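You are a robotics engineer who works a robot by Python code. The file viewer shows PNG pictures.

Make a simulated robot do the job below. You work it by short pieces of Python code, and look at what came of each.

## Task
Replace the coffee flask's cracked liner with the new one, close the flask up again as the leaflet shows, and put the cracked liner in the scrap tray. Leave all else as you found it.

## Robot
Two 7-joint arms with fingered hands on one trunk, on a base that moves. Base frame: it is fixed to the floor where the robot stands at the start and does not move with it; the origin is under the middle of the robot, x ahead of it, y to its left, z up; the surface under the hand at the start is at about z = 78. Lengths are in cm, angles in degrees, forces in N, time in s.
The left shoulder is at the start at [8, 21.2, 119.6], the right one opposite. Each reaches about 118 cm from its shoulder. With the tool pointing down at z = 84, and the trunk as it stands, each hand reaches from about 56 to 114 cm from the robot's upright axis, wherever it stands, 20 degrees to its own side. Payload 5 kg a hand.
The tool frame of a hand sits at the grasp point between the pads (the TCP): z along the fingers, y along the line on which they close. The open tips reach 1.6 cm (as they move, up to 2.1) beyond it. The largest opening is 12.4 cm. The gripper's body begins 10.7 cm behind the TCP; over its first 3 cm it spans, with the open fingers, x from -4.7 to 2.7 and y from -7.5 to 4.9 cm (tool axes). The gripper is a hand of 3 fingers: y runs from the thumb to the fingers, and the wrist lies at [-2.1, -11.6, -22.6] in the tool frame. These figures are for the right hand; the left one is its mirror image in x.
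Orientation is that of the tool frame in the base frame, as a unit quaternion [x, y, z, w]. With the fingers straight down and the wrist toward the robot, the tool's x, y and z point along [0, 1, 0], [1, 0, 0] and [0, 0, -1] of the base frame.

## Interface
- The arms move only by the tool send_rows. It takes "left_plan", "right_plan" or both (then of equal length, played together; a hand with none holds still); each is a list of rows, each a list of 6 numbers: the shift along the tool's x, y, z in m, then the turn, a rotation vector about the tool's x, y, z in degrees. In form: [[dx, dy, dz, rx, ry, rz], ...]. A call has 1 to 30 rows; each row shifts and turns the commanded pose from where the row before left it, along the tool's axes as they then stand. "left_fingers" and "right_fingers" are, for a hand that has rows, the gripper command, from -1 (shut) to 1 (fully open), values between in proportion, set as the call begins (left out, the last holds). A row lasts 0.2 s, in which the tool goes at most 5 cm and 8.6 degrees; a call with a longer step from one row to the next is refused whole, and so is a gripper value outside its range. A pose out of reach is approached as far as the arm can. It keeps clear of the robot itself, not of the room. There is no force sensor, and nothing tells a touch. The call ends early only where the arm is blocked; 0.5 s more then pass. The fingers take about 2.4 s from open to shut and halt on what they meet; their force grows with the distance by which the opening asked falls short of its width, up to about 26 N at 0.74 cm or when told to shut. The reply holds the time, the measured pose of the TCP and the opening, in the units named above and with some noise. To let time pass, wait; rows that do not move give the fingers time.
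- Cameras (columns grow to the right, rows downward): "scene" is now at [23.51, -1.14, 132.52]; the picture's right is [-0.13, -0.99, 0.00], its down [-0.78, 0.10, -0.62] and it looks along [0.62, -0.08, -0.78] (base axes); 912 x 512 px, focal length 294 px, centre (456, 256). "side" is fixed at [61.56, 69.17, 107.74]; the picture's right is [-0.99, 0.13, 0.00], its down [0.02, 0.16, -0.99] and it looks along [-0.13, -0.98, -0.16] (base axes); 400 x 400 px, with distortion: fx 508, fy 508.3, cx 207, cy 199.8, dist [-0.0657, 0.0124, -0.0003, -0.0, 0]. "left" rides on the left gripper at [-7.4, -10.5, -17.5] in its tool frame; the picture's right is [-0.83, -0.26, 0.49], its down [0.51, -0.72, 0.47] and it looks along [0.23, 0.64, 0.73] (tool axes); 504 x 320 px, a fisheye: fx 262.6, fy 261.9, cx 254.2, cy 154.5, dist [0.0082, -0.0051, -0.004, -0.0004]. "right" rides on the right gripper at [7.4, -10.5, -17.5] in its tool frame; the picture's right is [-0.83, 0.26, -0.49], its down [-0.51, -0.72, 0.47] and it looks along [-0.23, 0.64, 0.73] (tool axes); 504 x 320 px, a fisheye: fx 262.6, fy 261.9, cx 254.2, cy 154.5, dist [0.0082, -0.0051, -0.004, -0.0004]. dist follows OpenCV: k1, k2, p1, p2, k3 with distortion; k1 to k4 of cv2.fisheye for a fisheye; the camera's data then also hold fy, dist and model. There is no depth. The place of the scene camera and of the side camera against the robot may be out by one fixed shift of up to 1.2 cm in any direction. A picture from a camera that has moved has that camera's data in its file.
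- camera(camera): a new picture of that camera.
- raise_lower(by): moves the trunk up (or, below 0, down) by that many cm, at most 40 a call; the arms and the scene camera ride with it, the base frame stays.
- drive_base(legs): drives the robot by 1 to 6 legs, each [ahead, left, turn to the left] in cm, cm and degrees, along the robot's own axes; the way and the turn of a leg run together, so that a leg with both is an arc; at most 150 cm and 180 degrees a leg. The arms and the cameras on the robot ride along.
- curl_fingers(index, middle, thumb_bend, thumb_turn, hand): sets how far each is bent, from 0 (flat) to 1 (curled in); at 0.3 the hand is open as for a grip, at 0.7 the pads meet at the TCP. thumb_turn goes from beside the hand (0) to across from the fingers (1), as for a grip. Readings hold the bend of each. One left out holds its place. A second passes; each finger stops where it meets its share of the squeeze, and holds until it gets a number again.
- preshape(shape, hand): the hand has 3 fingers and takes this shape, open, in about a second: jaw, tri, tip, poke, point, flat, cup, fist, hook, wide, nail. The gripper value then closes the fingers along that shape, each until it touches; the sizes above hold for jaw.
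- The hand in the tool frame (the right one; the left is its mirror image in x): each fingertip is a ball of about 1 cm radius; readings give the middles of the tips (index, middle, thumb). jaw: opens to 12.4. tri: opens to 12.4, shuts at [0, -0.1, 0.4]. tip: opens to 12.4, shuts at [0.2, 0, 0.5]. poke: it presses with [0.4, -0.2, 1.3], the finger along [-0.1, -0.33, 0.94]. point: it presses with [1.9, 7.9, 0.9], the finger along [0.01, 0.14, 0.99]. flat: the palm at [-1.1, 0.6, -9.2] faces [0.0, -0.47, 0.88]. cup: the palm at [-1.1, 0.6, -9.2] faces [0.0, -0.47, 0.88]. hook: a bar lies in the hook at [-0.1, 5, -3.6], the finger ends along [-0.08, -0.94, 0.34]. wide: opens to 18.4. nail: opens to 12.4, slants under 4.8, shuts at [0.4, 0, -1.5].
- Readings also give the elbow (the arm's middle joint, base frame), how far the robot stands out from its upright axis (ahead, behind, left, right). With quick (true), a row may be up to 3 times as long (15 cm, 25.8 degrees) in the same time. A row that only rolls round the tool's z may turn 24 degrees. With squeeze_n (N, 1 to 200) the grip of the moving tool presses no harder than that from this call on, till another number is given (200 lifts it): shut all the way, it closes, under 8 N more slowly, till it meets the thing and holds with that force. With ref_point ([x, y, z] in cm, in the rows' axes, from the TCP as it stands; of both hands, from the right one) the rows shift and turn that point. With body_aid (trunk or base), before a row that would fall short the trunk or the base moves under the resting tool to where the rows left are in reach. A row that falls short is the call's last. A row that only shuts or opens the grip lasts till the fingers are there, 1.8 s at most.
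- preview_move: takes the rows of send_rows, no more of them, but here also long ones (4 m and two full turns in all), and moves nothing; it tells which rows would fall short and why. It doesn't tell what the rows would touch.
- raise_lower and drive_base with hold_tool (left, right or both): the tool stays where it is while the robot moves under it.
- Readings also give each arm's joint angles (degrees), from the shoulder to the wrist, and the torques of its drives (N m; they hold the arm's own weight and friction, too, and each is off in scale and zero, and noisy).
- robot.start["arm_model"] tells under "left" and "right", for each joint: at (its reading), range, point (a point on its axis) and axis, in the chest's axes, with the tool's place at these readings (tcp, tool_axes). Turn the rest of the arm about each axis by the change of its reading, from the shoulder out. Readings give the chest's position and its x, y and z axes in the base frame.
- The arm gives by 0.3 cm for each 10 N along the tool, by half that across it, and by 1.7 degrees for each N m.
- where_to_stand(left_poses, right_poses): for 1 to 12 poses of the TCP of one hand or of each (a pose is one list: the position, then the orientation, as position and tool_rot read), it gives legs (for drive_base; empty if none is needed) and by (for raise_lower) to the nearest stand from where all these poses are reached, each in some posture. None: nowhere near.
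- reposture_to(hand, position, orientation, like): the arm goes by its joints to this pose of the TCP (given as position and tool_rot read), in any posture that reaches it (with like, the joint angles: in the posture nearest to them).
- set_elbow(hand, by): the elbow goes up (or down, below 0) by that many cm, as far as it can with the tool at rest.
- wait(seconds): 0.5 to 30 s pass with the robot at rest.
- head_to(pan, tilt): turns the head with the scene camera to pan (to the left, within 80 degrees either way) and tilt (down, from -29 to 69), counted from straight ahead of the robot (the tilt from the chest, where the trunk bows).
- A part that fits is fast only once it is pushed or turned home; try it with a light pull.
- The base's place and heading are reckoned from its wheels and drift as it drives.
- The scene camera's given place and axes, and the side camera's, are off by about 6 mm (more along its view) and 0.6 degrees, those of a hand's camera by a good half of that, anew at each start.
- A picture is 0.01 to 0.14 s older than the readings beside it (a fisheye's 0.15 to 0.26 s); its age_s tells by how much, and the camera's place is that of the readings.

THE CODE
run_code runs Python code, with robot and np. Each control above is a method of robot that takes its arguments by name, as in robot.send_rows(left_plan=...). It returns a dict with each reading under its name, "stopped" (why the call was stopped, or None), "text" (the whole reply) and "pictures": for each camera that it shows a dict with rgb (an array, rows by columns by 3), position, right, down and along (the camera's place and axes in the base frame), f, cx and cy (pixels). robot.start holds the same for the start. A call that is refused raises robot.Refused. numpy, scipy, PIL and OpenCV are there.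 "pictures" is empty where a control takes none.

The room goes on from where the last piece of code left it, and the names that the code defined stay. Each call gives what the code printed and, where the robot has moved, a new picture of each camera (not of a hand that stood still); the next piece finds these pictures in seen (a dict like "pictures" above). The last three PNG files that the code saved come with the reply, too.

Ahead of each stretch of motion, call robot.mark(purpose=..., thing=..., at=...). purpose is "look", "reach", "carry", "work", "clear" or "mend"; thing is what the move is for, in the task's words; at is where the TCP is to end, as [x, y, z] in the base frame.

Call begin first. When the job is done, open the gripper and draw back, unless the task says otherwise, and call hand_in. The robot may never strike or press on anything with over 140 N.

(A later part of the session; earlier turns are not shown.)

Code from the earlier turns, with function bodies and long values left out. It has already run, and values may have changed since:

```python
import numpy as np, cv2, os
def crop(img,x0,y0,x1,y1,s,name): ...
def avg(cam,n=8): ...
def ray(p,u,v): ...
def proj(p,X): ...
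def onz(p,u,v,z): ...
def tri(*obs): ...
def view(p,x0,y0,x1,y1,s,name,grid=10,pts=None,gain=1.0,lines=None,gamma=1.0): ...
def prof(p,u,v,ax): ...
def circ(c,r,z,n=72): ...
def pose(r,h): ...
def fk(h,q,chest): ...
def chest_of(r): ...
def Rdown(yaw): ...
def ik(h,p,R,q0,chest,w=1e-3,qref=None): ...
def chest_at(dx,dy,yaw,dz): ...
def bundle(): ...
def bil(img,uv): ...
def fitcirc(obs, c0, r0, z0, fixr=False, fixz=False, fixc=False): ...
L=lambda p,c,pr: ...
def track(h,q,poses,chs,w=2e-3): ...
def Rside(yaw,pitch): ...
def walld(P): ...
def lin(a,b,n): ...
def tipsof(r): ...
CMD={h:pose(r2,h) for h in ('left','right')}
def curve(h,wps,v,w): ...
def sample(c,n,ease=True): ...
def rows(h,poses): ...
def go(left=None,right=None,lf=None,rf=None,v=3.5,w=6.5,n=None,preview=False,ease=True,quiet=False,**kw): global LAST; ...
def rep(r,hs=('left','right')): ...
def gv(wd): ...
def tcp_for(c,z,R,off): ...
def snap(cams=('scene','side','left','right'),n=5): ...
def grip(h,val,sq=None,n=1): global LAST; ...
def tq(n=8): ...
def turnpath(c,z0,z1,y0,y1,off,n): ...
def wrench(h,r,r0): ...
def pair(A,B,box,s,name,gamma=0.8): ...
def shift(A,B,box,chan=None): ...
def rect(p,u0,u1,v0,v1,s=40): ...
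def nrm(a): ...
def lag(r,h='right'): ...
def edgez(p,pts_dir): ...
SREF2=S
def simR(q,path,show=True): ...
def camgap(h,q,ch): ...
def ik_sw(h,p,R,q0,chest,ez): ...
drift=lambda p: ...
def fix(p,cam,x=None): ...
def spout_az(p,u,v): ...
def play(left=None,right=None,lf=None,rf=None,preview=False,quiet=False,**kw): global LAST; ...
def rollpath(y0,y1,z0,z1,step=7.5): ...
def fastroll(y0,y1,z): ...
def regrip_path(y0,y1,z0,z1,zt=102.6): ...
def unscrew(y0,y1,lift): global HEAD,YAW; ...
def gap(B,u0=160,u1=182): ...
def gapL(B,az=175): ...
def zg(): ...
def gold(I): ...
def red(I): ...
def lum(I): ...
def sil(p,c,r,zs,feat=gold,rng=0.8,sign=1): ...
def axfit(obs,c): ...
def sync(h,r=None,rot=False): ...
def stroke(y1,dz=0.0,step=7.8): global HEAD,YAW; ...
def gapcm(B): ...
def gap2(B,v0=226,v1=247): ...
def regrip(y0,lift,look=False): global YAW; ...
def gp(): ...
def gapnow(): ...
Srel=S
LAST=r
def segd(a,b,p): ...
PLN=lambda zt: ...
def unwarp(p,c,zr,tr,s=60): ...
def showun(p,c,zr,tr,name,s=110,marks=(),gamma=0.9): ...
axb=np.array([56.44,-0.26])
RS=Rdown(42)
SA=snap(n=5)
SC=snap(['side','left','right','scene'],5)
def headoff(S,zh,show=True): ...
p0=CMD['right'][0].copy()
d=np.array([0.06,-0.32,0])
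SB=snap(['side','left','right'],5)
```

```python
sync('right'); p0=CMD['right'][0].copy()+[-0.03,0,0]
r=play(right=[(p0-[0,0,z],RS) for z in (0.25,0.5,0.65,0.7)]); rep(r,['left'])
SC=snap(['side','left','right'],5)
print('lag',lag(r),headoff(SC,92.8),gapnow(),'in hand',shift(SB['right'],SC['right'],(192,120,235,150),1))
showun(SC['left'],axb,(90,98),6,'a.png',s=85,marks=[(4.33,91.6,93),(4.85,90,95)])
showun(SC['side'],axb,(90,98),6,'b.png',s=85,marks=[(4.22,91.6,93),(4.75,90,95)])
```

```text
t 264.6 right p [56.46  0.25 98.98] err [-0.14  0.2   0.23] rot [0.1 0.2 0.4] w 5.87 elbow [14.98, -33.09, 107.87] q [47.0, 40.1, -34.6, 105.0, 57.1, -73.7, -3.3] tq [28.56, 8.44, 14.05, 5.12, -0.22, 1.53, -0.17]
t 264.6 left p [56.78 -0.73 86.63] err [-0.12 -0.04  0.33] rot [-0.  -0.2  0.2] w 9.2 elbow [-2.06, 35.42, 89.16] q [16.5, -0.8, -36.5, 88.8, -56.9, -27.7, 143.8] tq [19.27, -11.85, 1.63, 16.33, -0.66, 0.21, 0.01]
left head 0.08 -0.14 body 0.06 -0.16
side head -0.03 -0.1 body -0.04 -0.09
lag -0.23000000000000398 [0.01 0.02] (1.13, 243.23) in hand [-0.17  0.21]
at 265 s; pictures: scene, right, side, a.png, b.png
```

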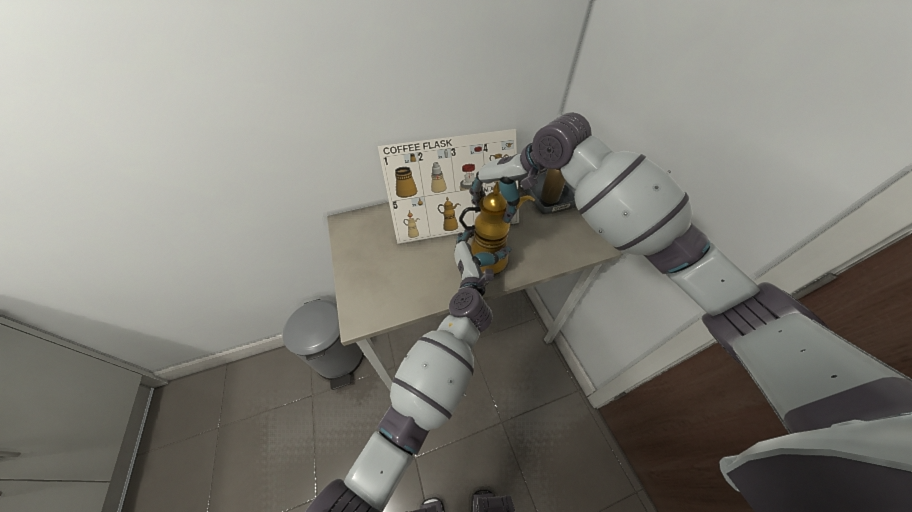

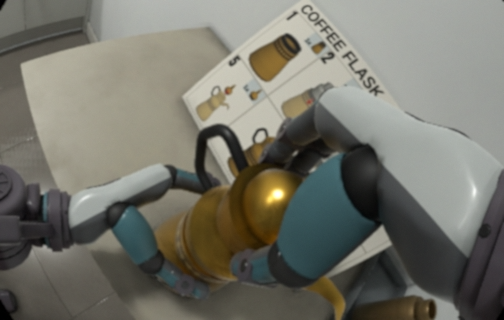

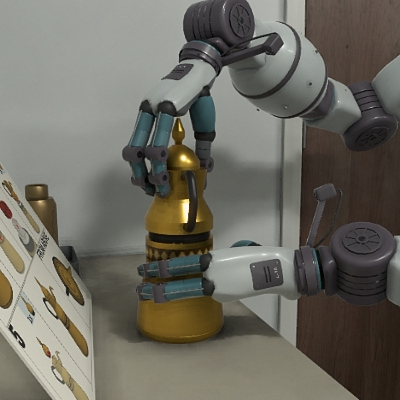

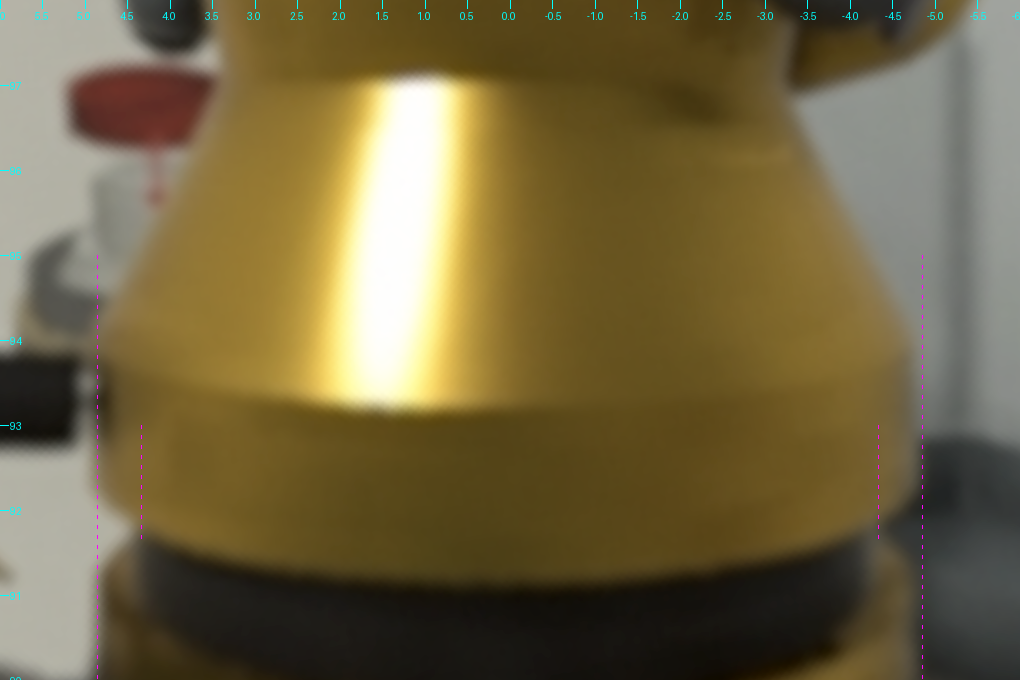

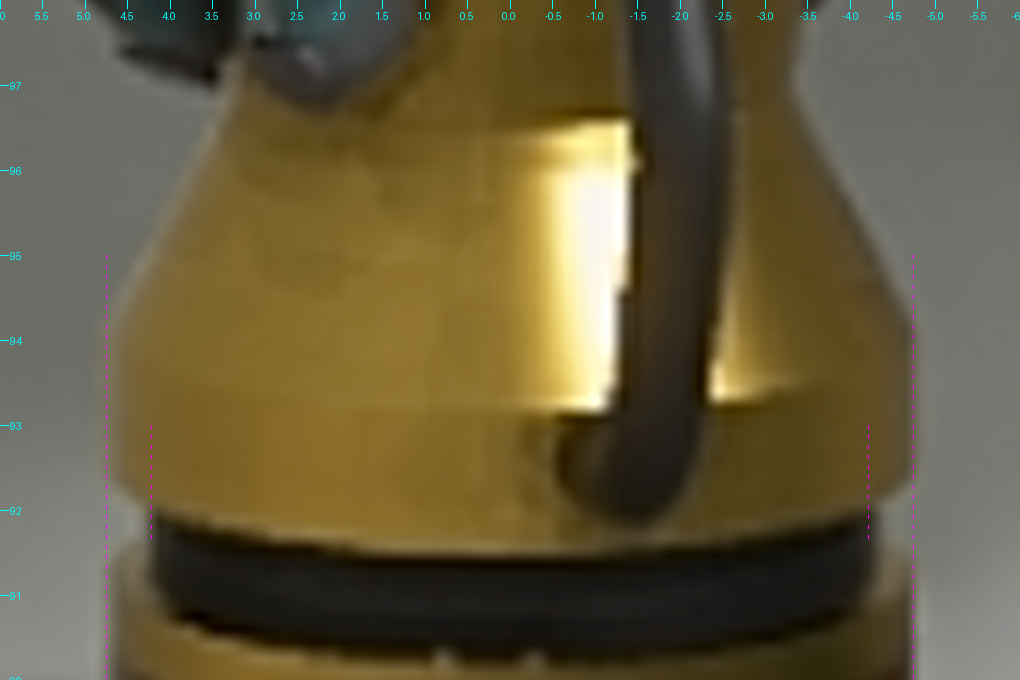

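```python
offh_std=(-0.2,-0.1); offh=(-0.06,-0.27)
c1=(CMD['right'][0]+RS.apply([*offh,0]))[:2]; print(c1)
HEAD=1093.; YAW=42
robot.mark(purpose='work',thing='flask head',at=[56.6,0.0,97.8])
Sk=[SC]
r=stroke(-20,dz=-0.25); rep(r,['left'])
S=snap(['side','left'],5); Sk.append(S)
print('lag',lag(r),headoff(S,92.7),gapnow(),'body turn px',shift(SC['left'],S['left'],(232,150,275,225),1))
showun(S['left'],axb,(86,108),7,'a.png',s=42,marks=[(4.8,88,95),(0,86,108)])
showun(S['side'],axb,(86,108),7,'b.png',s=42,marks=[(4.75,88,95),(0,86,108)])
```

```text
[56.43949873 -0.17525395]
t 266.8 right p [56.69 -0.18 98.94] err [-0.02  0.03  0.24] rot [0.1 0.1 0. ] w 5.87 elbow [15.89, -25.18, 102.2] q [43.6, 29.1, -34.6, 111.8, 13.3, -100.0, 55.1] tq [24.97, 4.44, 12.32, 6.5, -0.82, 0.49, -0.12]
HEAD 1031.0 wall [26.4]
t 266.8 left p [56.77 -0.75 86.64] err [-0.13 -0.06  0.34] rot [ 0.1 -0.1 -0. ] w 9.19 elbow [-2.06, 35.42, 89.16] q [16.5, -0.8, -36.6, 88.8, -57.0, -27.6, 143.8] tq [18.95, -10.64, 1.81, 15.99, -0.49, -0.04, 0.01]
left head -0.0 -0.15 body -0.04 -0.17
side head -0.05 -0.09 body -0.06 -0.09
lag -0.24444444444444002 [0.02 0.03] (1.08, 243.15) body turn px [-0.26  0.01]
at 267 s; pictures: scene, right, side, a.png, b.png
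```

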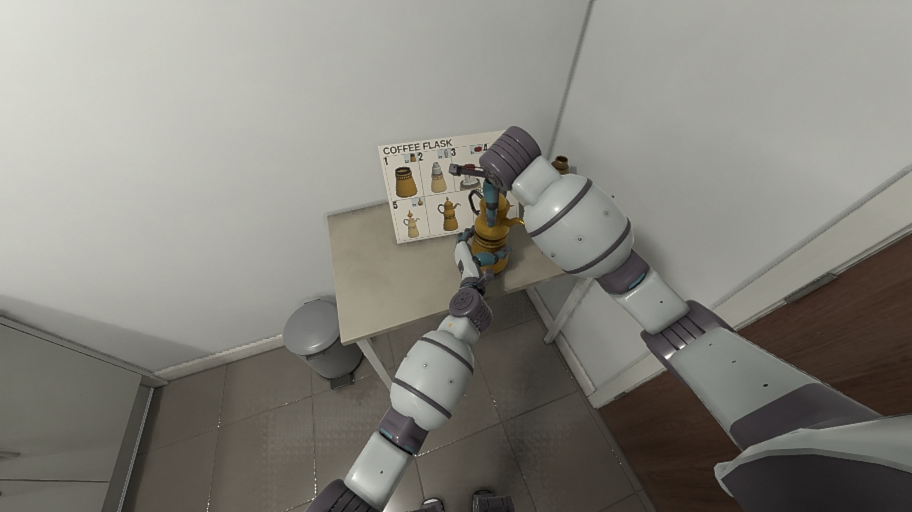

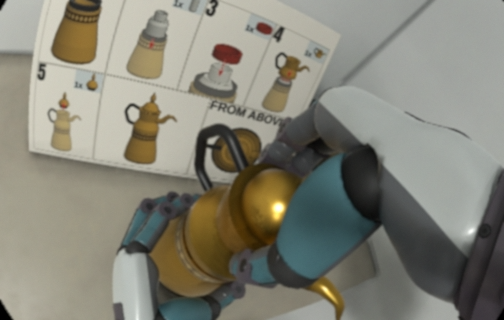

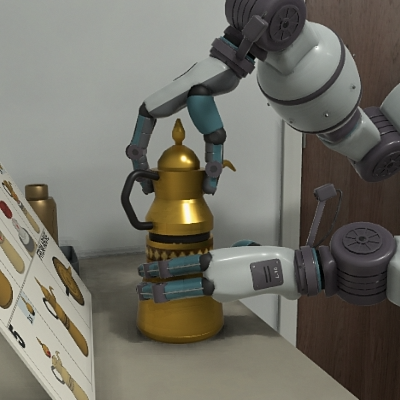

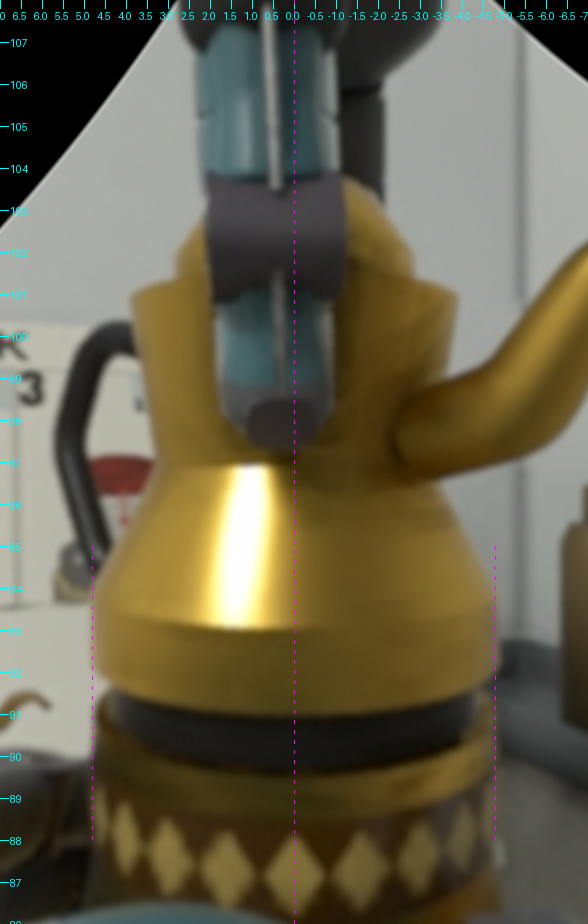

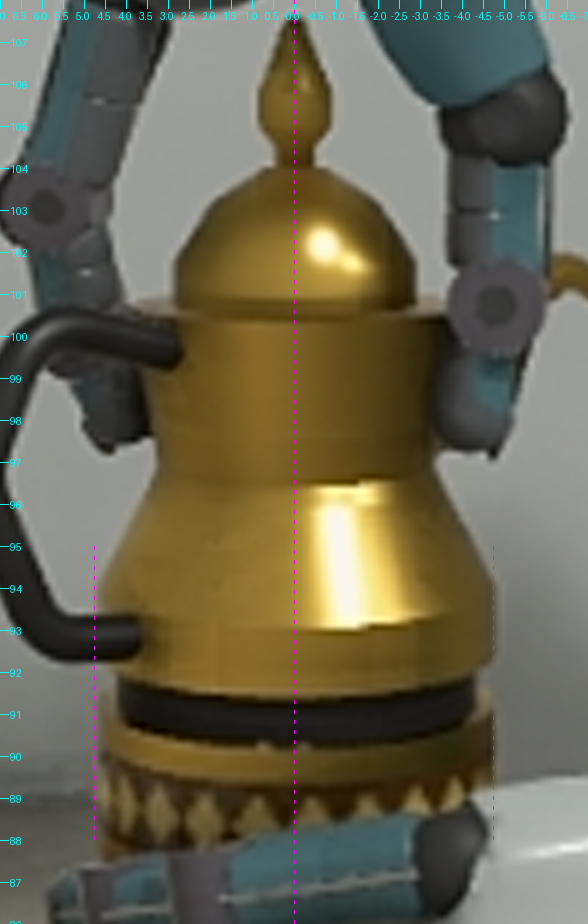

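```python
offh=(-0.1,-0.2)
HA=lambda: (84+HEAD+180)%360-180
def rel(y): return (HA()-y)%180
print(HA(),rel(82))
q=simR(np.array(LAST['right_joint angles']),regrip_path(-20,82,zg(),zg(),zg()+4.7)[::3])
regrip(82,True); print('wall',walld(LAST['right_elbow']), LAST['right_joint angles'])
Sa=snap(['side','right'],3)
r=stroke(-20,dz=-0.12); rep(r,['left'])
S=snap(['side','left','right'],5); Sk.append(S)
print('lag',lag(r),headoff(S,92.6),gapnow(),'body turn px',shift(SC['left'],S['left'],(232,150,275,225),1))
pair(Sa['right'],S['right'],(150,100,380,320),2.2,'a.png')
pair(Sa['side'],S['side'],(100,100,260,270),3.2,'b.png')
```

```text
35.0 133.0
-20 [  44.   29.  -34.  112.   14. -101.   55.] 0.0 [ 16.3 -25.5 102.8] [26.  46.8]
1 [ 46.  34. -32. 114.  28. -93.  38.] 0.0 [ 16.2 -29.1 105.3] [22.5 42.6]
44 [ 47.  36. -27. 106.  57. -82.  -7.] 0.0 [ 16.  -31.1 106.8] [20.6 34.5]
80 [ 52.  33. -28.  94.  76. -91. -45.] 0.0 [ 19.5 -28.9 108.1] [22.1 31.2]
82 [ 50.  33. -29.  92.  76. -89. -49.] 0.0 [ 18.5 -28.5 106.9] [22.6 31.2]
free err [-0.05  0.05  0.04] w 9.44
grip 6.03 lag 0.01
wall [19.96416] [52.7, 36.6, -35.2, 91.9, 80.8, -84.0, -48.2]
t 276.8 right p [56.59 -0.24 98.72] err [-0.07 -0.09  0.01] rot [ 0.2 -0.1 -0. ] w 5.98 elbow [15.33, -24.46, 101.68] q [42.2, 27.7, -32.6, 111.8, 11.8, -100.1, 53.4] tq [23.05, 4.92, 10.37, 6.32, -0.67, -0.1, -0.19]
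HEAD 929.0 wall [27.2]
t 276.8 left p [56.76 -0.75 86.67] err [-0.14 -0.06  0.37] rot [ 0.1 -0.   0.1] w 9.2 elbow [-2.29, 35.31, 89.54] q [16.4, -0.8, -36.5, 88.7, -57.0, -27.6, 143.9] tq [18.42, -10.45, 2.51, 15.53, -0.66, -0.47, 0.0]
left head -0.0 -0.13 body -0.02 -0.17
side head -0.07 -0.08 body -0.08 -0.09
lag -0.007777777777789652 [0.01 0.02] (0.95, 243.02) body turn px [-0.33  0.08]
at 277 s; pictures: scene, side, a.png, b.png
```

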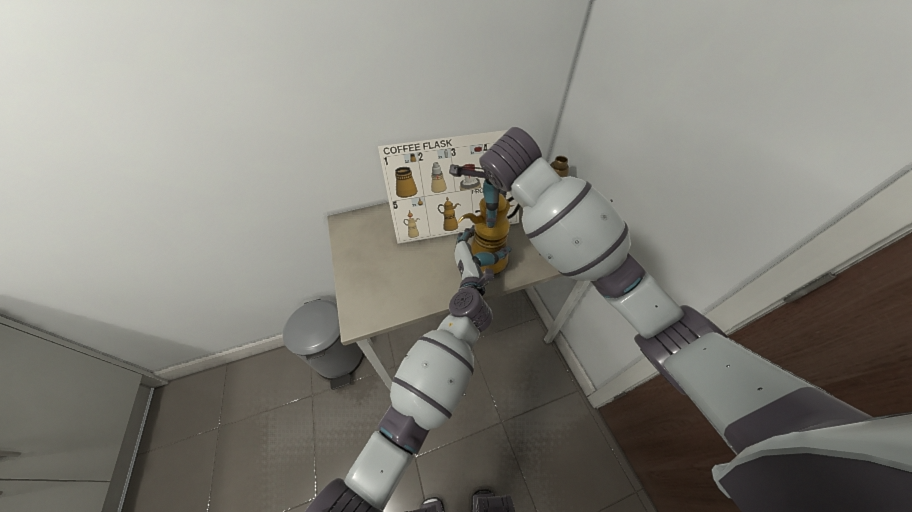

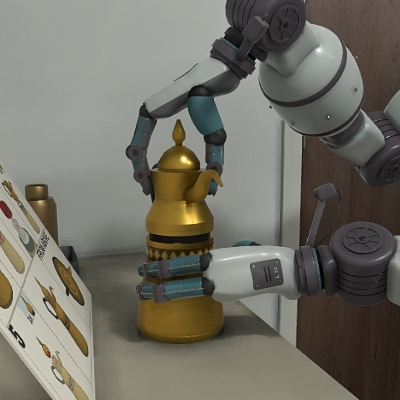

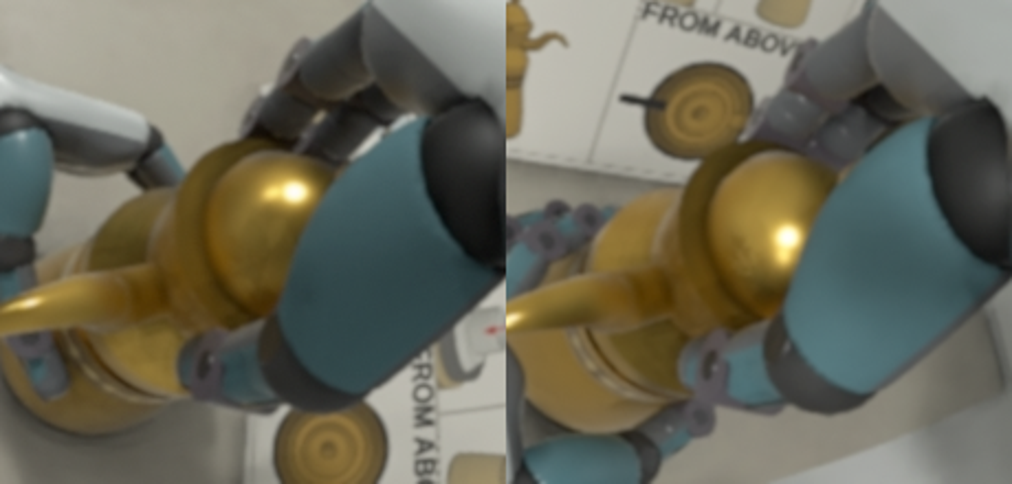

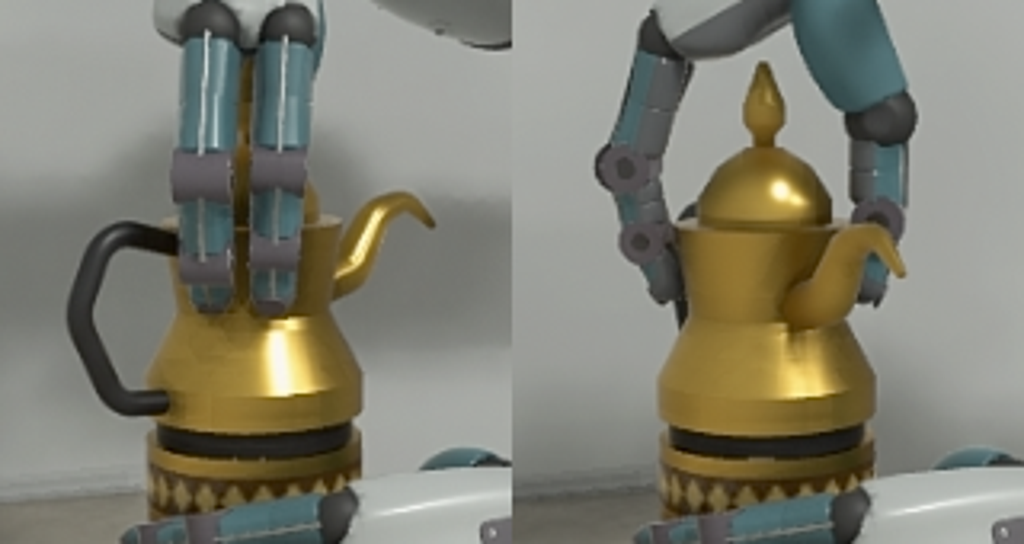

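```python
def cyc(y0,lift,y1=-20):
    assert 50<=rel(y0)<=141, rel(y0)
    regrip(y0,lift); w=walld(LAST['right_elbow']); print('wall',round(float(w),1),'q',LAST['right_joint angles'])
    assert LAST['right_width']<6.3 and not LAST['stopped']
    r=stroke(y1,dz=-0.03)
    assert not r['stopped']
    p,R=pose(r,'left'); print('  left err',(p-CMD['left'][0]).round(2),np.degrees((R*CMD['left'][1].inv()).as_rotvec()).round(1),'gap',gapnow(),'expected',round(HEAD/900-0.07,2))
    return w
for y0,lift in ((60,False),(80,True),(60,False),(80,True)):
    w=cyc(y0,lift)
    if w<14: break
S=snap(['side','left','right'],5); Sk.append(S)
print(headoff(S,92.2),'body turn px',shift(SC['left'],S['left'],(232,150,275,225),1),'head in hand',shift(Sk[-2]['right'],S['right'],(150,215,215,255),1))
pair(Sk[-2]['right'],S['right'],(150,100,380,320),2.2,'a.png')
pair(Sk[-2]['side'],S['side'],(100,100,260,350),3.2,'b.png')
```

```text
free err [ 0.09 -0.17  0.05] w 9.4
grip 6.02 lag 0.1
wall 18.6 q [48.9, 39.2, -34.6, 99.5, 69.6, -75.7, -24.3]
t 284.9 right p [56.75 -0.27 98.62] err [ 0.09 -0.12 -0.09] rot [ 0.3 -0.2 -0. ] w 5.81 elbow [15.43, -25.18, 101.82] q [42.6, 28.4, -33.6, 111.8, 12.4, -99.6, 54.5] tq [26.95, 4.18, 11.11, 7.83, -0.94, 0.5, 0.01]
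HEAD 849.0 wall [26.5]
  left err [-0.18 -0.01  0.26] [ 0. -0.  0.] gap (0.89, 243.0) expected 0.87
free err [-0.06  0.02 -0.12] w 9.43
grip 5.96 lag 0.16
wall 20.2 q [51.9, 36.4, -34.5, 92.3, 79.5, -83.7, -46.6]
t 295.2 right p [56.74 -0.18 98.36] err [ 0.08 -0.03 -0.24] rot [0.  0.  0.4] w 5.89 elbow [15.2, -23.9, 101.18] q [41.8, 27.2, -32.3, 111.6, 11.1, -99.9, 52.6] tq [28.75, 3.91, 10.75, 8.59, -0.84, 0.82, -0.04]
HEAD 749.0 wall [27.8]
  left err [-0.15 -0.1   0.23] [ 0.2 -0.2 -0.1] gap (0.87, 243.59) expected 0.76
free err [-0.04 -0.01 -0.03] w 9.29
grip 5.94 lag 0.04
wall 19.4 q [48.3, 38.6, -33.5, 99.4, 68.7, -76.4, -24.8]
t 304.2 right p [56.63 -0.14 98.52] err [-0.03  0.01  0.01] rot [ 0.2 -0.   0. ] w 5.89 elbow [15.54, -24.58, 101.4] q [42.1, 27.6, -32.7, 111.6, 11.6, -99.8, 53.2] tq [30.08, 3.41, 12.26, 8.31, -1.18, 2.11, 0.07]
HEAD 669.0 wall [27.1]
  left err [-0.12 -0.07  0.25] [-0.  -0.1 -0. ] gap (0.78, 243.75) expected 0.67
free err [ 0.11  0.09 -0.12] w 9.48
grip 6.02 lag 0.07
wall 20.5 q [51.4, 35.9, -33.6, 92.3, 78.8, -84.1, -46.8]
t 315.1 right p [56.62 -0.13 98.31] err [-0.04  0.02 -0.09] rot [ 0.2 -0.   0.2] w 5.88 elbow [14.99, -23.73, 100.82] q [41.0, 26.4, -31.3, 111.6, 10.2, -99.9, 51.8] tq [27.0, 4.68, 10.76, 7.48, -1.43, 0.66, -0.16]
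HEAD 569.0 wall [28.]
  left err [-0.11 -0.13  0.21] [ 0.  -0.2  0.1] gap (0.71, 243.6) expected 0.56
left head 0.02 -0.15 body 0.01 -0.21
side head -0.0 -0.08 body 0.01 -0.11
[-0.01  0.01] body turn px [-0.88 -0.51] head in hand [ 0.08 -0.73]
at 315 s; pictures: scene, right, side, a.png, b.png
```

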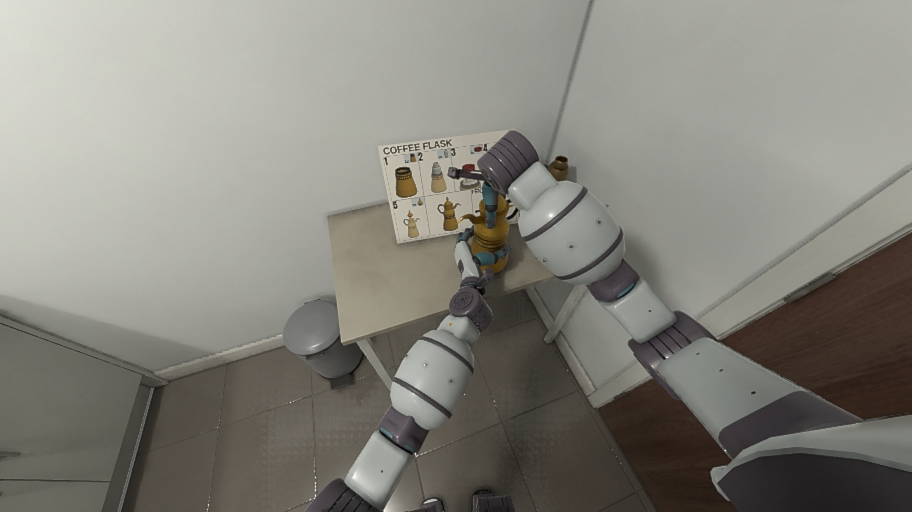

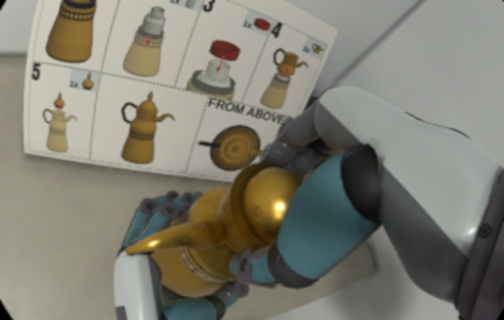

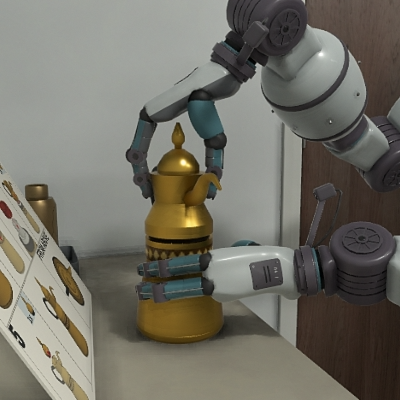

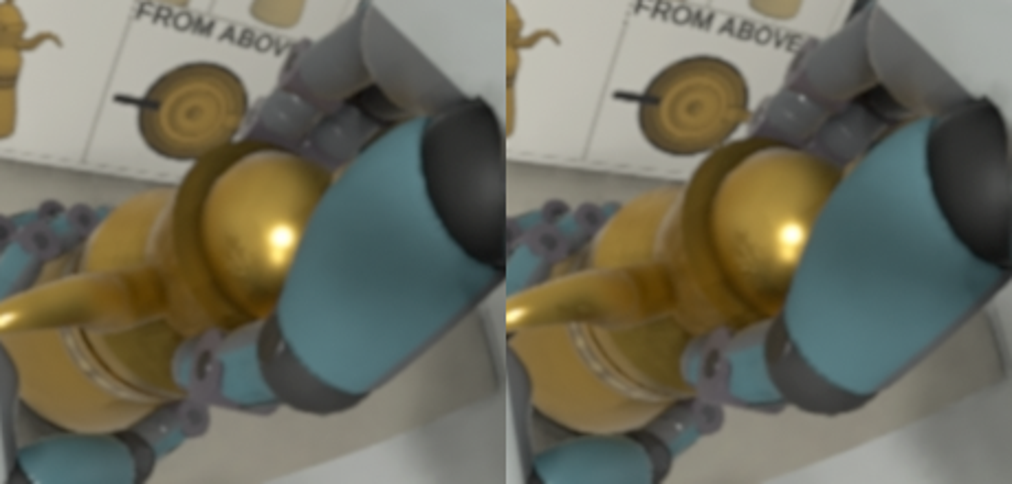

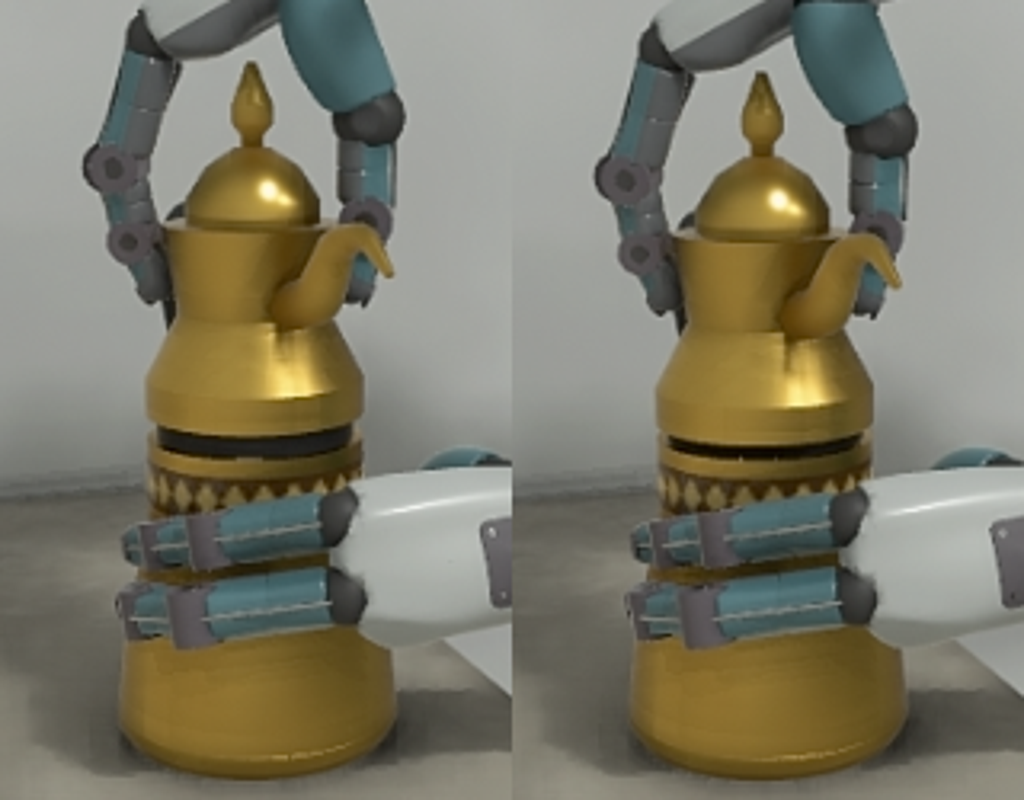

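```python
for y0,lift in ((60,False),(80,True))*3:
    w=cyc(y0,lift)
    tw=np.degrees((pose(LAST,'right')[1]*CMD['right'][1].inv()).as_rotvec())[2]
    if w<14 or tw>1.0: print('halt',w,tw); break
S=snap(['side','left','right'],5); Sk.append(S)
print(HEAD,HA(),'body turn px',shift(SC['left'],S['left'],(232,150,275,225),1))
pair(SREF2['side'],S['side'],(120,100,240,350),4,'b.png')
showun(S['left'],axb,(86,108),7,'a.png',s=42,marks=[(4.8,88,95),(0,86,108)])
```

```text
free err [ 0.09 -0.1  -0.1 ] w 9.37
grip 5.89 lag 0.11
wall 19.7 q [47.6, 38.1, -32.6, 99.2, 68.5, -76.7, -25.6]
t 323.4 right p [56.69 -0.17 98.2 ] err [ 0.03 -0.02 -0.11] rot [ 0.2 -0.   0. ] w 5.87 elbow [14.87, -24.15, 100.93] q [41.4, 26.9, -31.9, 111.5, 10.9, -99.7, 52.5] tq [28.99, 4.4, 12.12, 6.99, -1.42, 1.5, 0.13]
HEAD 489.0 wall [27.6]
  left err [-0.   -0.14  0.27] [ 0.1 -0.1 -0.1] gap (0.6, 243.63) expected 0.47
free err [-0.03 -0.05 -0.01] w 9.32
grip 6.03 lag 0.03
wall 20.8 q [50.8, 35.2, -32.4, 92.1, 78.0, -85.0, -47.2]
t 333.3 right p [56.63 -0.12 98.05] err [-0.03  0.03 -0.15] rot [ 0.2 -0.1 -0.1] w 5.88 elbow [14.66, -22.92, 100.31] q [40.2, 25.3, -30.0, 111.6, 9.1, -100.1, 50.7] tq [28.6, 4.43, 12.69, 7.37, -1.84, 0.93, -0.19]
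HEAD 389.0 wall [28.9]
  left err [ 0.03 -0.16  0.29] [ 0.  -0.2 -0.1] gap (0.48, 243.64) expected 0.36
free err [ 0.16  0.07 -0.01] w 9.38
grip 5.96 lag -0.04
wall 20.1 q [47.0, 37.3, -31.5, 99.3, 67.6, -77.8, -25.8]
t 341.7 right p [56.67 -0.21 98.09] err [ 0.01 -0.06 -0.02] rot [0.4 0.  0.3] w 5.87 elbow [14.46, -23.47, 100.8] q [40.4, 26.0, -30.5, 111.6, 10.1, -99.6, 51.2] tq [26.66, 5.99, 11.73, 5.61, -1.6, 0.47, -0.3]
HEAD 309.0 wall [28.4]
  left err [-0.02 -0.21  0.35] [ 0.1 -0.1  0.1] gap (0.32, 243.1) expected 0.27
free err [ 0.05 -0.25 -0.02] w 9.41
grip 6.05 lag -0.01
wall 21.5 q [50.5, 34.8, -31.9, 92.1, 77.7, -85.4, -47.2]
t 351.7 right p [ 5.661e+01 -5.000e-02  9.800e+01] err [-0.05  0.1  -0.  ] rot [ 0.3 -0.1  0.2] w 5.97 elbow [14.51, -22.5, 99.69] q [39.8, 24.9, -29.5, 111.6, 8.7, -99.9, 50.0] tq [27.14, 4.54, 10.58, 7.08, -0.96, 0.77, -0.17]
HEAD 209.0 wall [29.3]
  left err [-0.06 -0.17  0.36] [ 0.1 -0.1 -0.1] gap (0.25, 243.59) expected 0.16
free err [-0.12  0.02 -0.01] w 9.38
grip 6.02 lag 0.05
wall 20.4 q [46.6, 37.0, -30.9, 99.2, 67.6, -77.8, -26.3]
t 359.4 right p [56.48 -0.17 97.97] err [-0.18 -0.02  0.06] rot [ 0.2 -0.1  0.3] w 5.84 elbow [14.42, -22.77, 100.0] q [39.8, 25.2, -29.8, 111.7, 9.0, -99.6, 50.2] tq [28.09, 4.64, 11.58, 8.2, -1.43, 0.98, 0.03]
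HEAD 129.0 wall [29.1]
Traceback (most recent call last):
  File "code105", line 2, in <module>
    w=cyc(y0,lift)
  File "code104", line 7, in cyc
    p,R=pose(r,'left'); print('  left err',(p-CMD['left'][0]).round(2),np.degrees((R*CMD['left'][1].inv()).as_rotvec()).round(1),'gap',gapnow(),'expected',round(HEAD/900-0.07,2))
                                                                                                                                       ~~~~~~^^
  File "code60", line 4, in gapnow
    top=np.median(g[1:6]); bot=g[-3:].mean(); i=np.where(g<2.5)[0]; a,b=i.min(),i.max()
                                                                        ~~~~~^^
ValueError: zero-size array to reduction operation minimum which has no identity
at 359 s; pictures: scene, right, side
```

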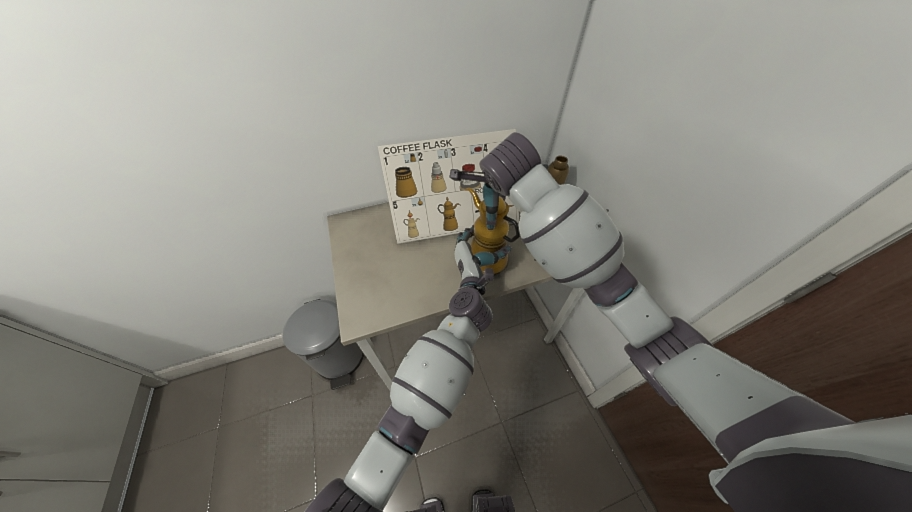

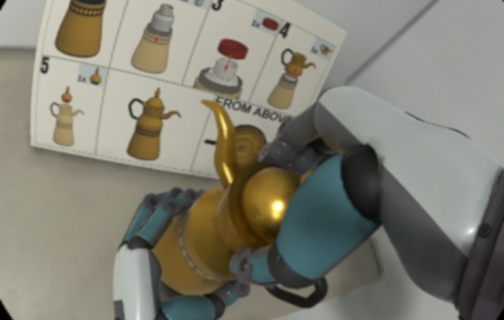

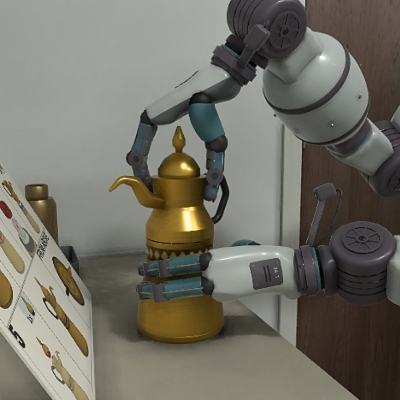

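```python
def st():
    p,R=pose(LAST,'left'); print('  left err',(p-CMD['left'][0]).round(2),np.degrees((R*CMD['left'][1].inv()).as_rotvec()).round(1),'tq',LAST['left_joint torques'])
print(rel(80))
regrip(80,True); print('wall',walld(LAST['right_elbow']))
r=stroke(-20,dz=-0.03); st()
S=snap(['side','left','right'],5); Sk.append(S)
print(HEAD,HA(),'body turn px',shift(SC['left'],S['left'],(232,150,275,225),1))
pair(SREF2['side'],S['side'],(120,100,240,350),4,'b.png')
showun(S['left'],axb,(86,108),7,'a.png',s=42,marks=[(4.8,88,95),(0,86,108)])
showun(SREF2['left'],axb,(86,108),7,'c.png',s=42,marks=[(4.8,88,95),(0,86,108)])
```

```text
133.0
free err [-0.18 -0.15 -0.  ] w 9.25
grip 5.97 lag 0.01
wall [21.43249]
t 369.5 right p [5.665e+01 4.000e-02 9.788e+01] err [-0.01  0.19  0.08] rot [ 0.2 -0.3  0.9] w 5.88 elbow [13.87, -21.99, 99.02] q [38.9, 23.7, -28.3, 111.5, 7.6, -99.5, 48.1] tq [28.19, 3.63, 11.58, 7.37, -1.28, 1.56, 0.26]
HEAD 29.0 wall [29.9]
  left err [-0.03 -0.04  0.24] [-0.  -0.1 -0.2] tq [17.25, -10.28, 0.66, 14.45, -0.29, -0.09, -0.19]
29.0 113.0 body turn px [-2.7  -0.77]
at 369 s; pictures: scene, side, b.png, a.png, c.png
```

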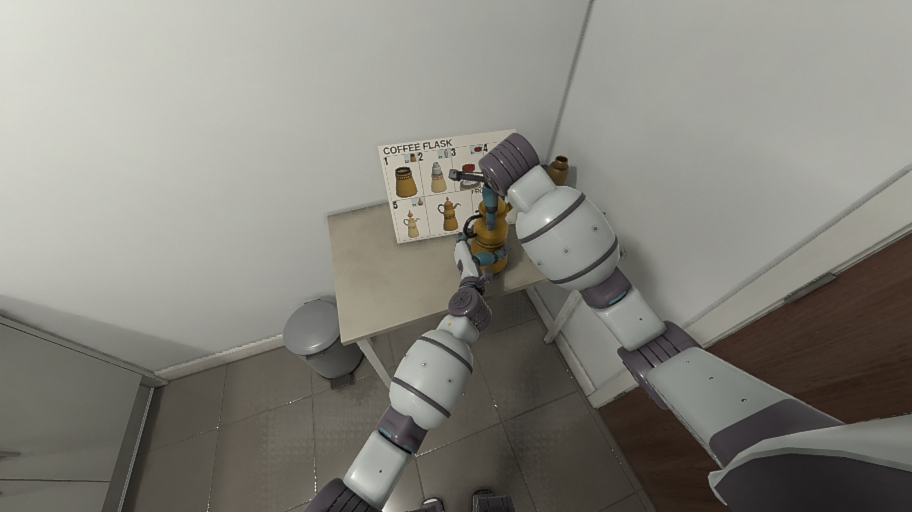

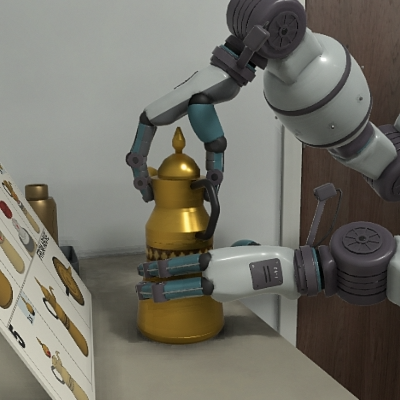

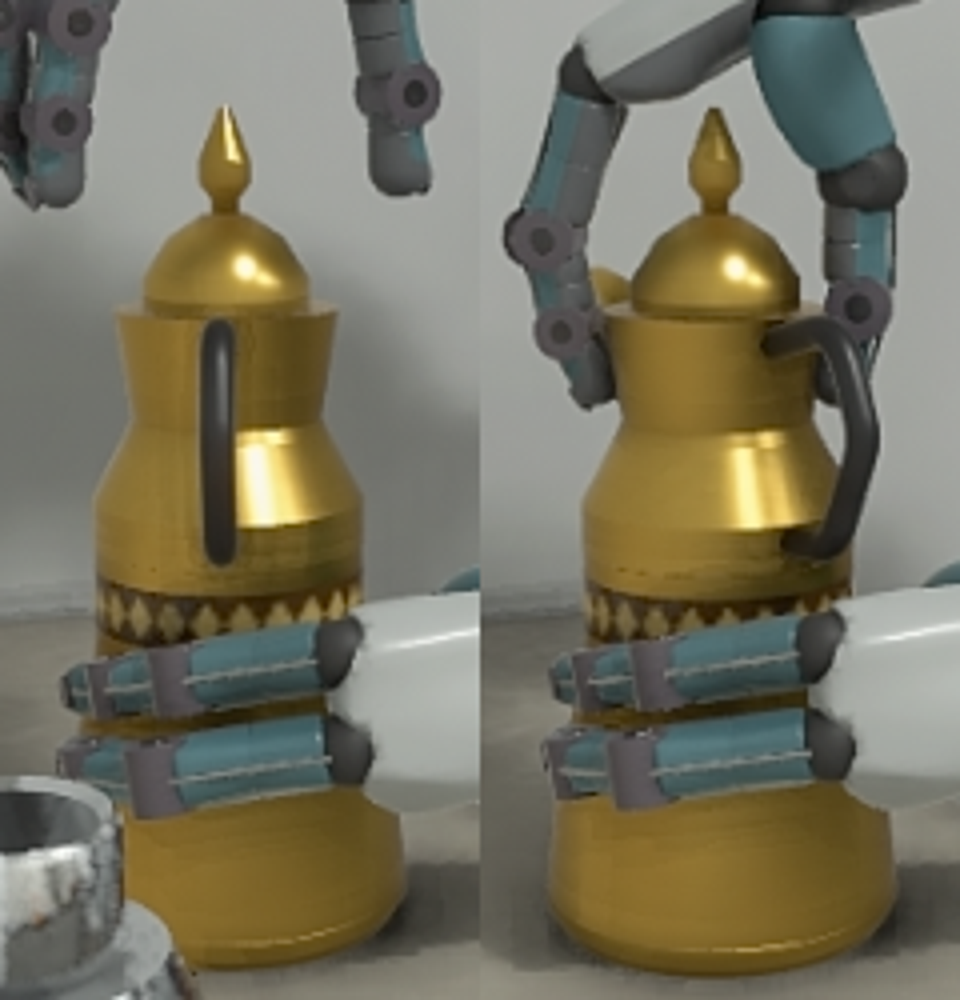

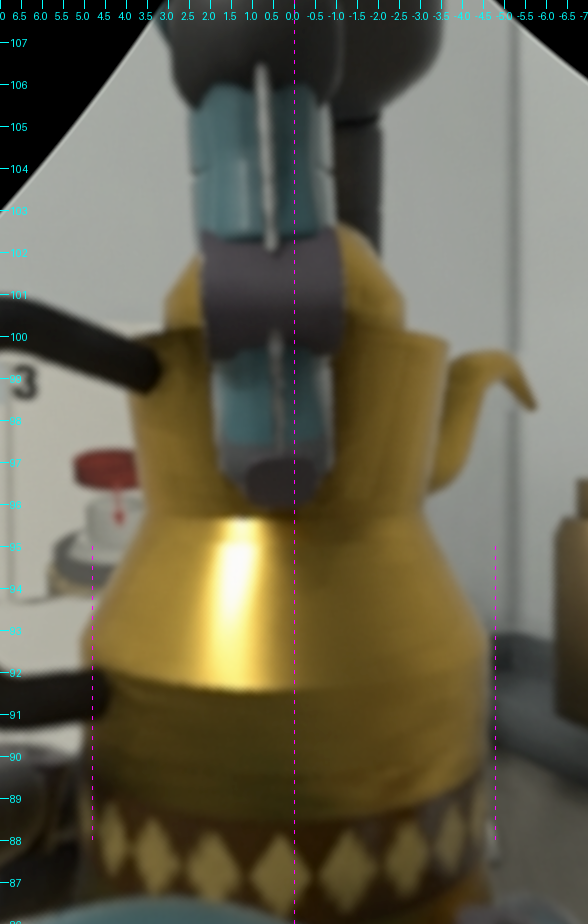

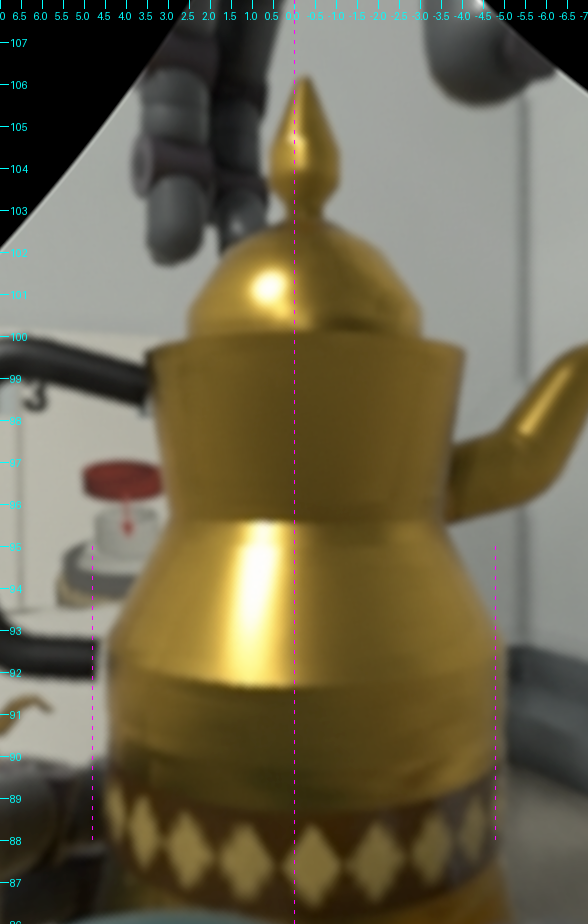

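```python
def handle_az(p,c,z=(95.5,96.5,97.2)):
    # azimuth from the dark handle's outer bar in the side camera
    im,n,ts,zs=unwarp(p,c,(95.0,97.0),8,20)
    g=im.astype(float); d=(g[...,0]-g[...,2]<14)&(g.mean(2)<95)
    col=d.mean(0); m=col>0.6; t=ts[m].mean()
    D=np.linalg.norm(np.array(c)-p['position'][:2]); base=np.degrees(np.arctan2(*(p['position'][:2]-c)[::-1]))
    a=np.linspace(-50,50,1001); tt=-9.0*np.sin(np.radians(a))*D/(D-9.0*np.cos(np.radians(a)))
    return round(float(base+a[np.abs(tt-t).argmin()]),1),int(m.sum())
print('ref',handle_az(SREF2['side'],np.array([56.68,-0.42])),'start of thread',handle_az(SC['side'],axb),'now',handle_az(S['side'],axb))
c1=np.array([56.45,-0.07])
regrip(50,False)
Sa=snap(['side','left','right'],3); print('az',handle_az(Sa['side'],axb))
r=stroke(30,dz=-0.03,step=4); st()
S=snap(['side','left','right'],5); Sk.append(S)
print('az',handle_az(S['side'],axb),'body turn px',shift(Sa['left'],S['left'],(232,150,275,225),1),'in hand',shift(Sa['right'],S['right'],(180,120,240,175),1))
pair(SREF2['side'],S['side'],(120,100,240,350),4,'b.png')
pair(Sa['right'],S['right'],(150,100,380,320),2.2,'a.png')
```

```text
ref (74.4, 153) start of thread (98.2, 6) now (114.4, 22)
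free err [-0.01  0.17  0.09] w 9.39
grip 5.96 lag 0.24
az (86.7, 174)
t 376.3 right p [56.64  0.12 97.74] err [ 0.07  0.   -0.04] rot [0.5 0.5 1.4] w 5.86 elbow [13.22, -29.93, 103.38] q [41.1, 34.4, -27.6, 107.0, 45.3, -78.4, 4.5] tq [29.16, 7.61, 14.11, 8.21, -0.65, 1.89, 0.17]
HEAD 9.0 wall [22.3]
  left err [-0.03 -0.02  0.24] [-0.  -0.  -0.5] tq [17.36, -10.33, 0.38, 14.57, -0.35, -0.15, -0.21]
az (86.9, 212) body turn px [-0.14 -0.26] in hand [-5.13  2.64]
at 376 s; pictures: scene, right, side, b.png, a.png
```

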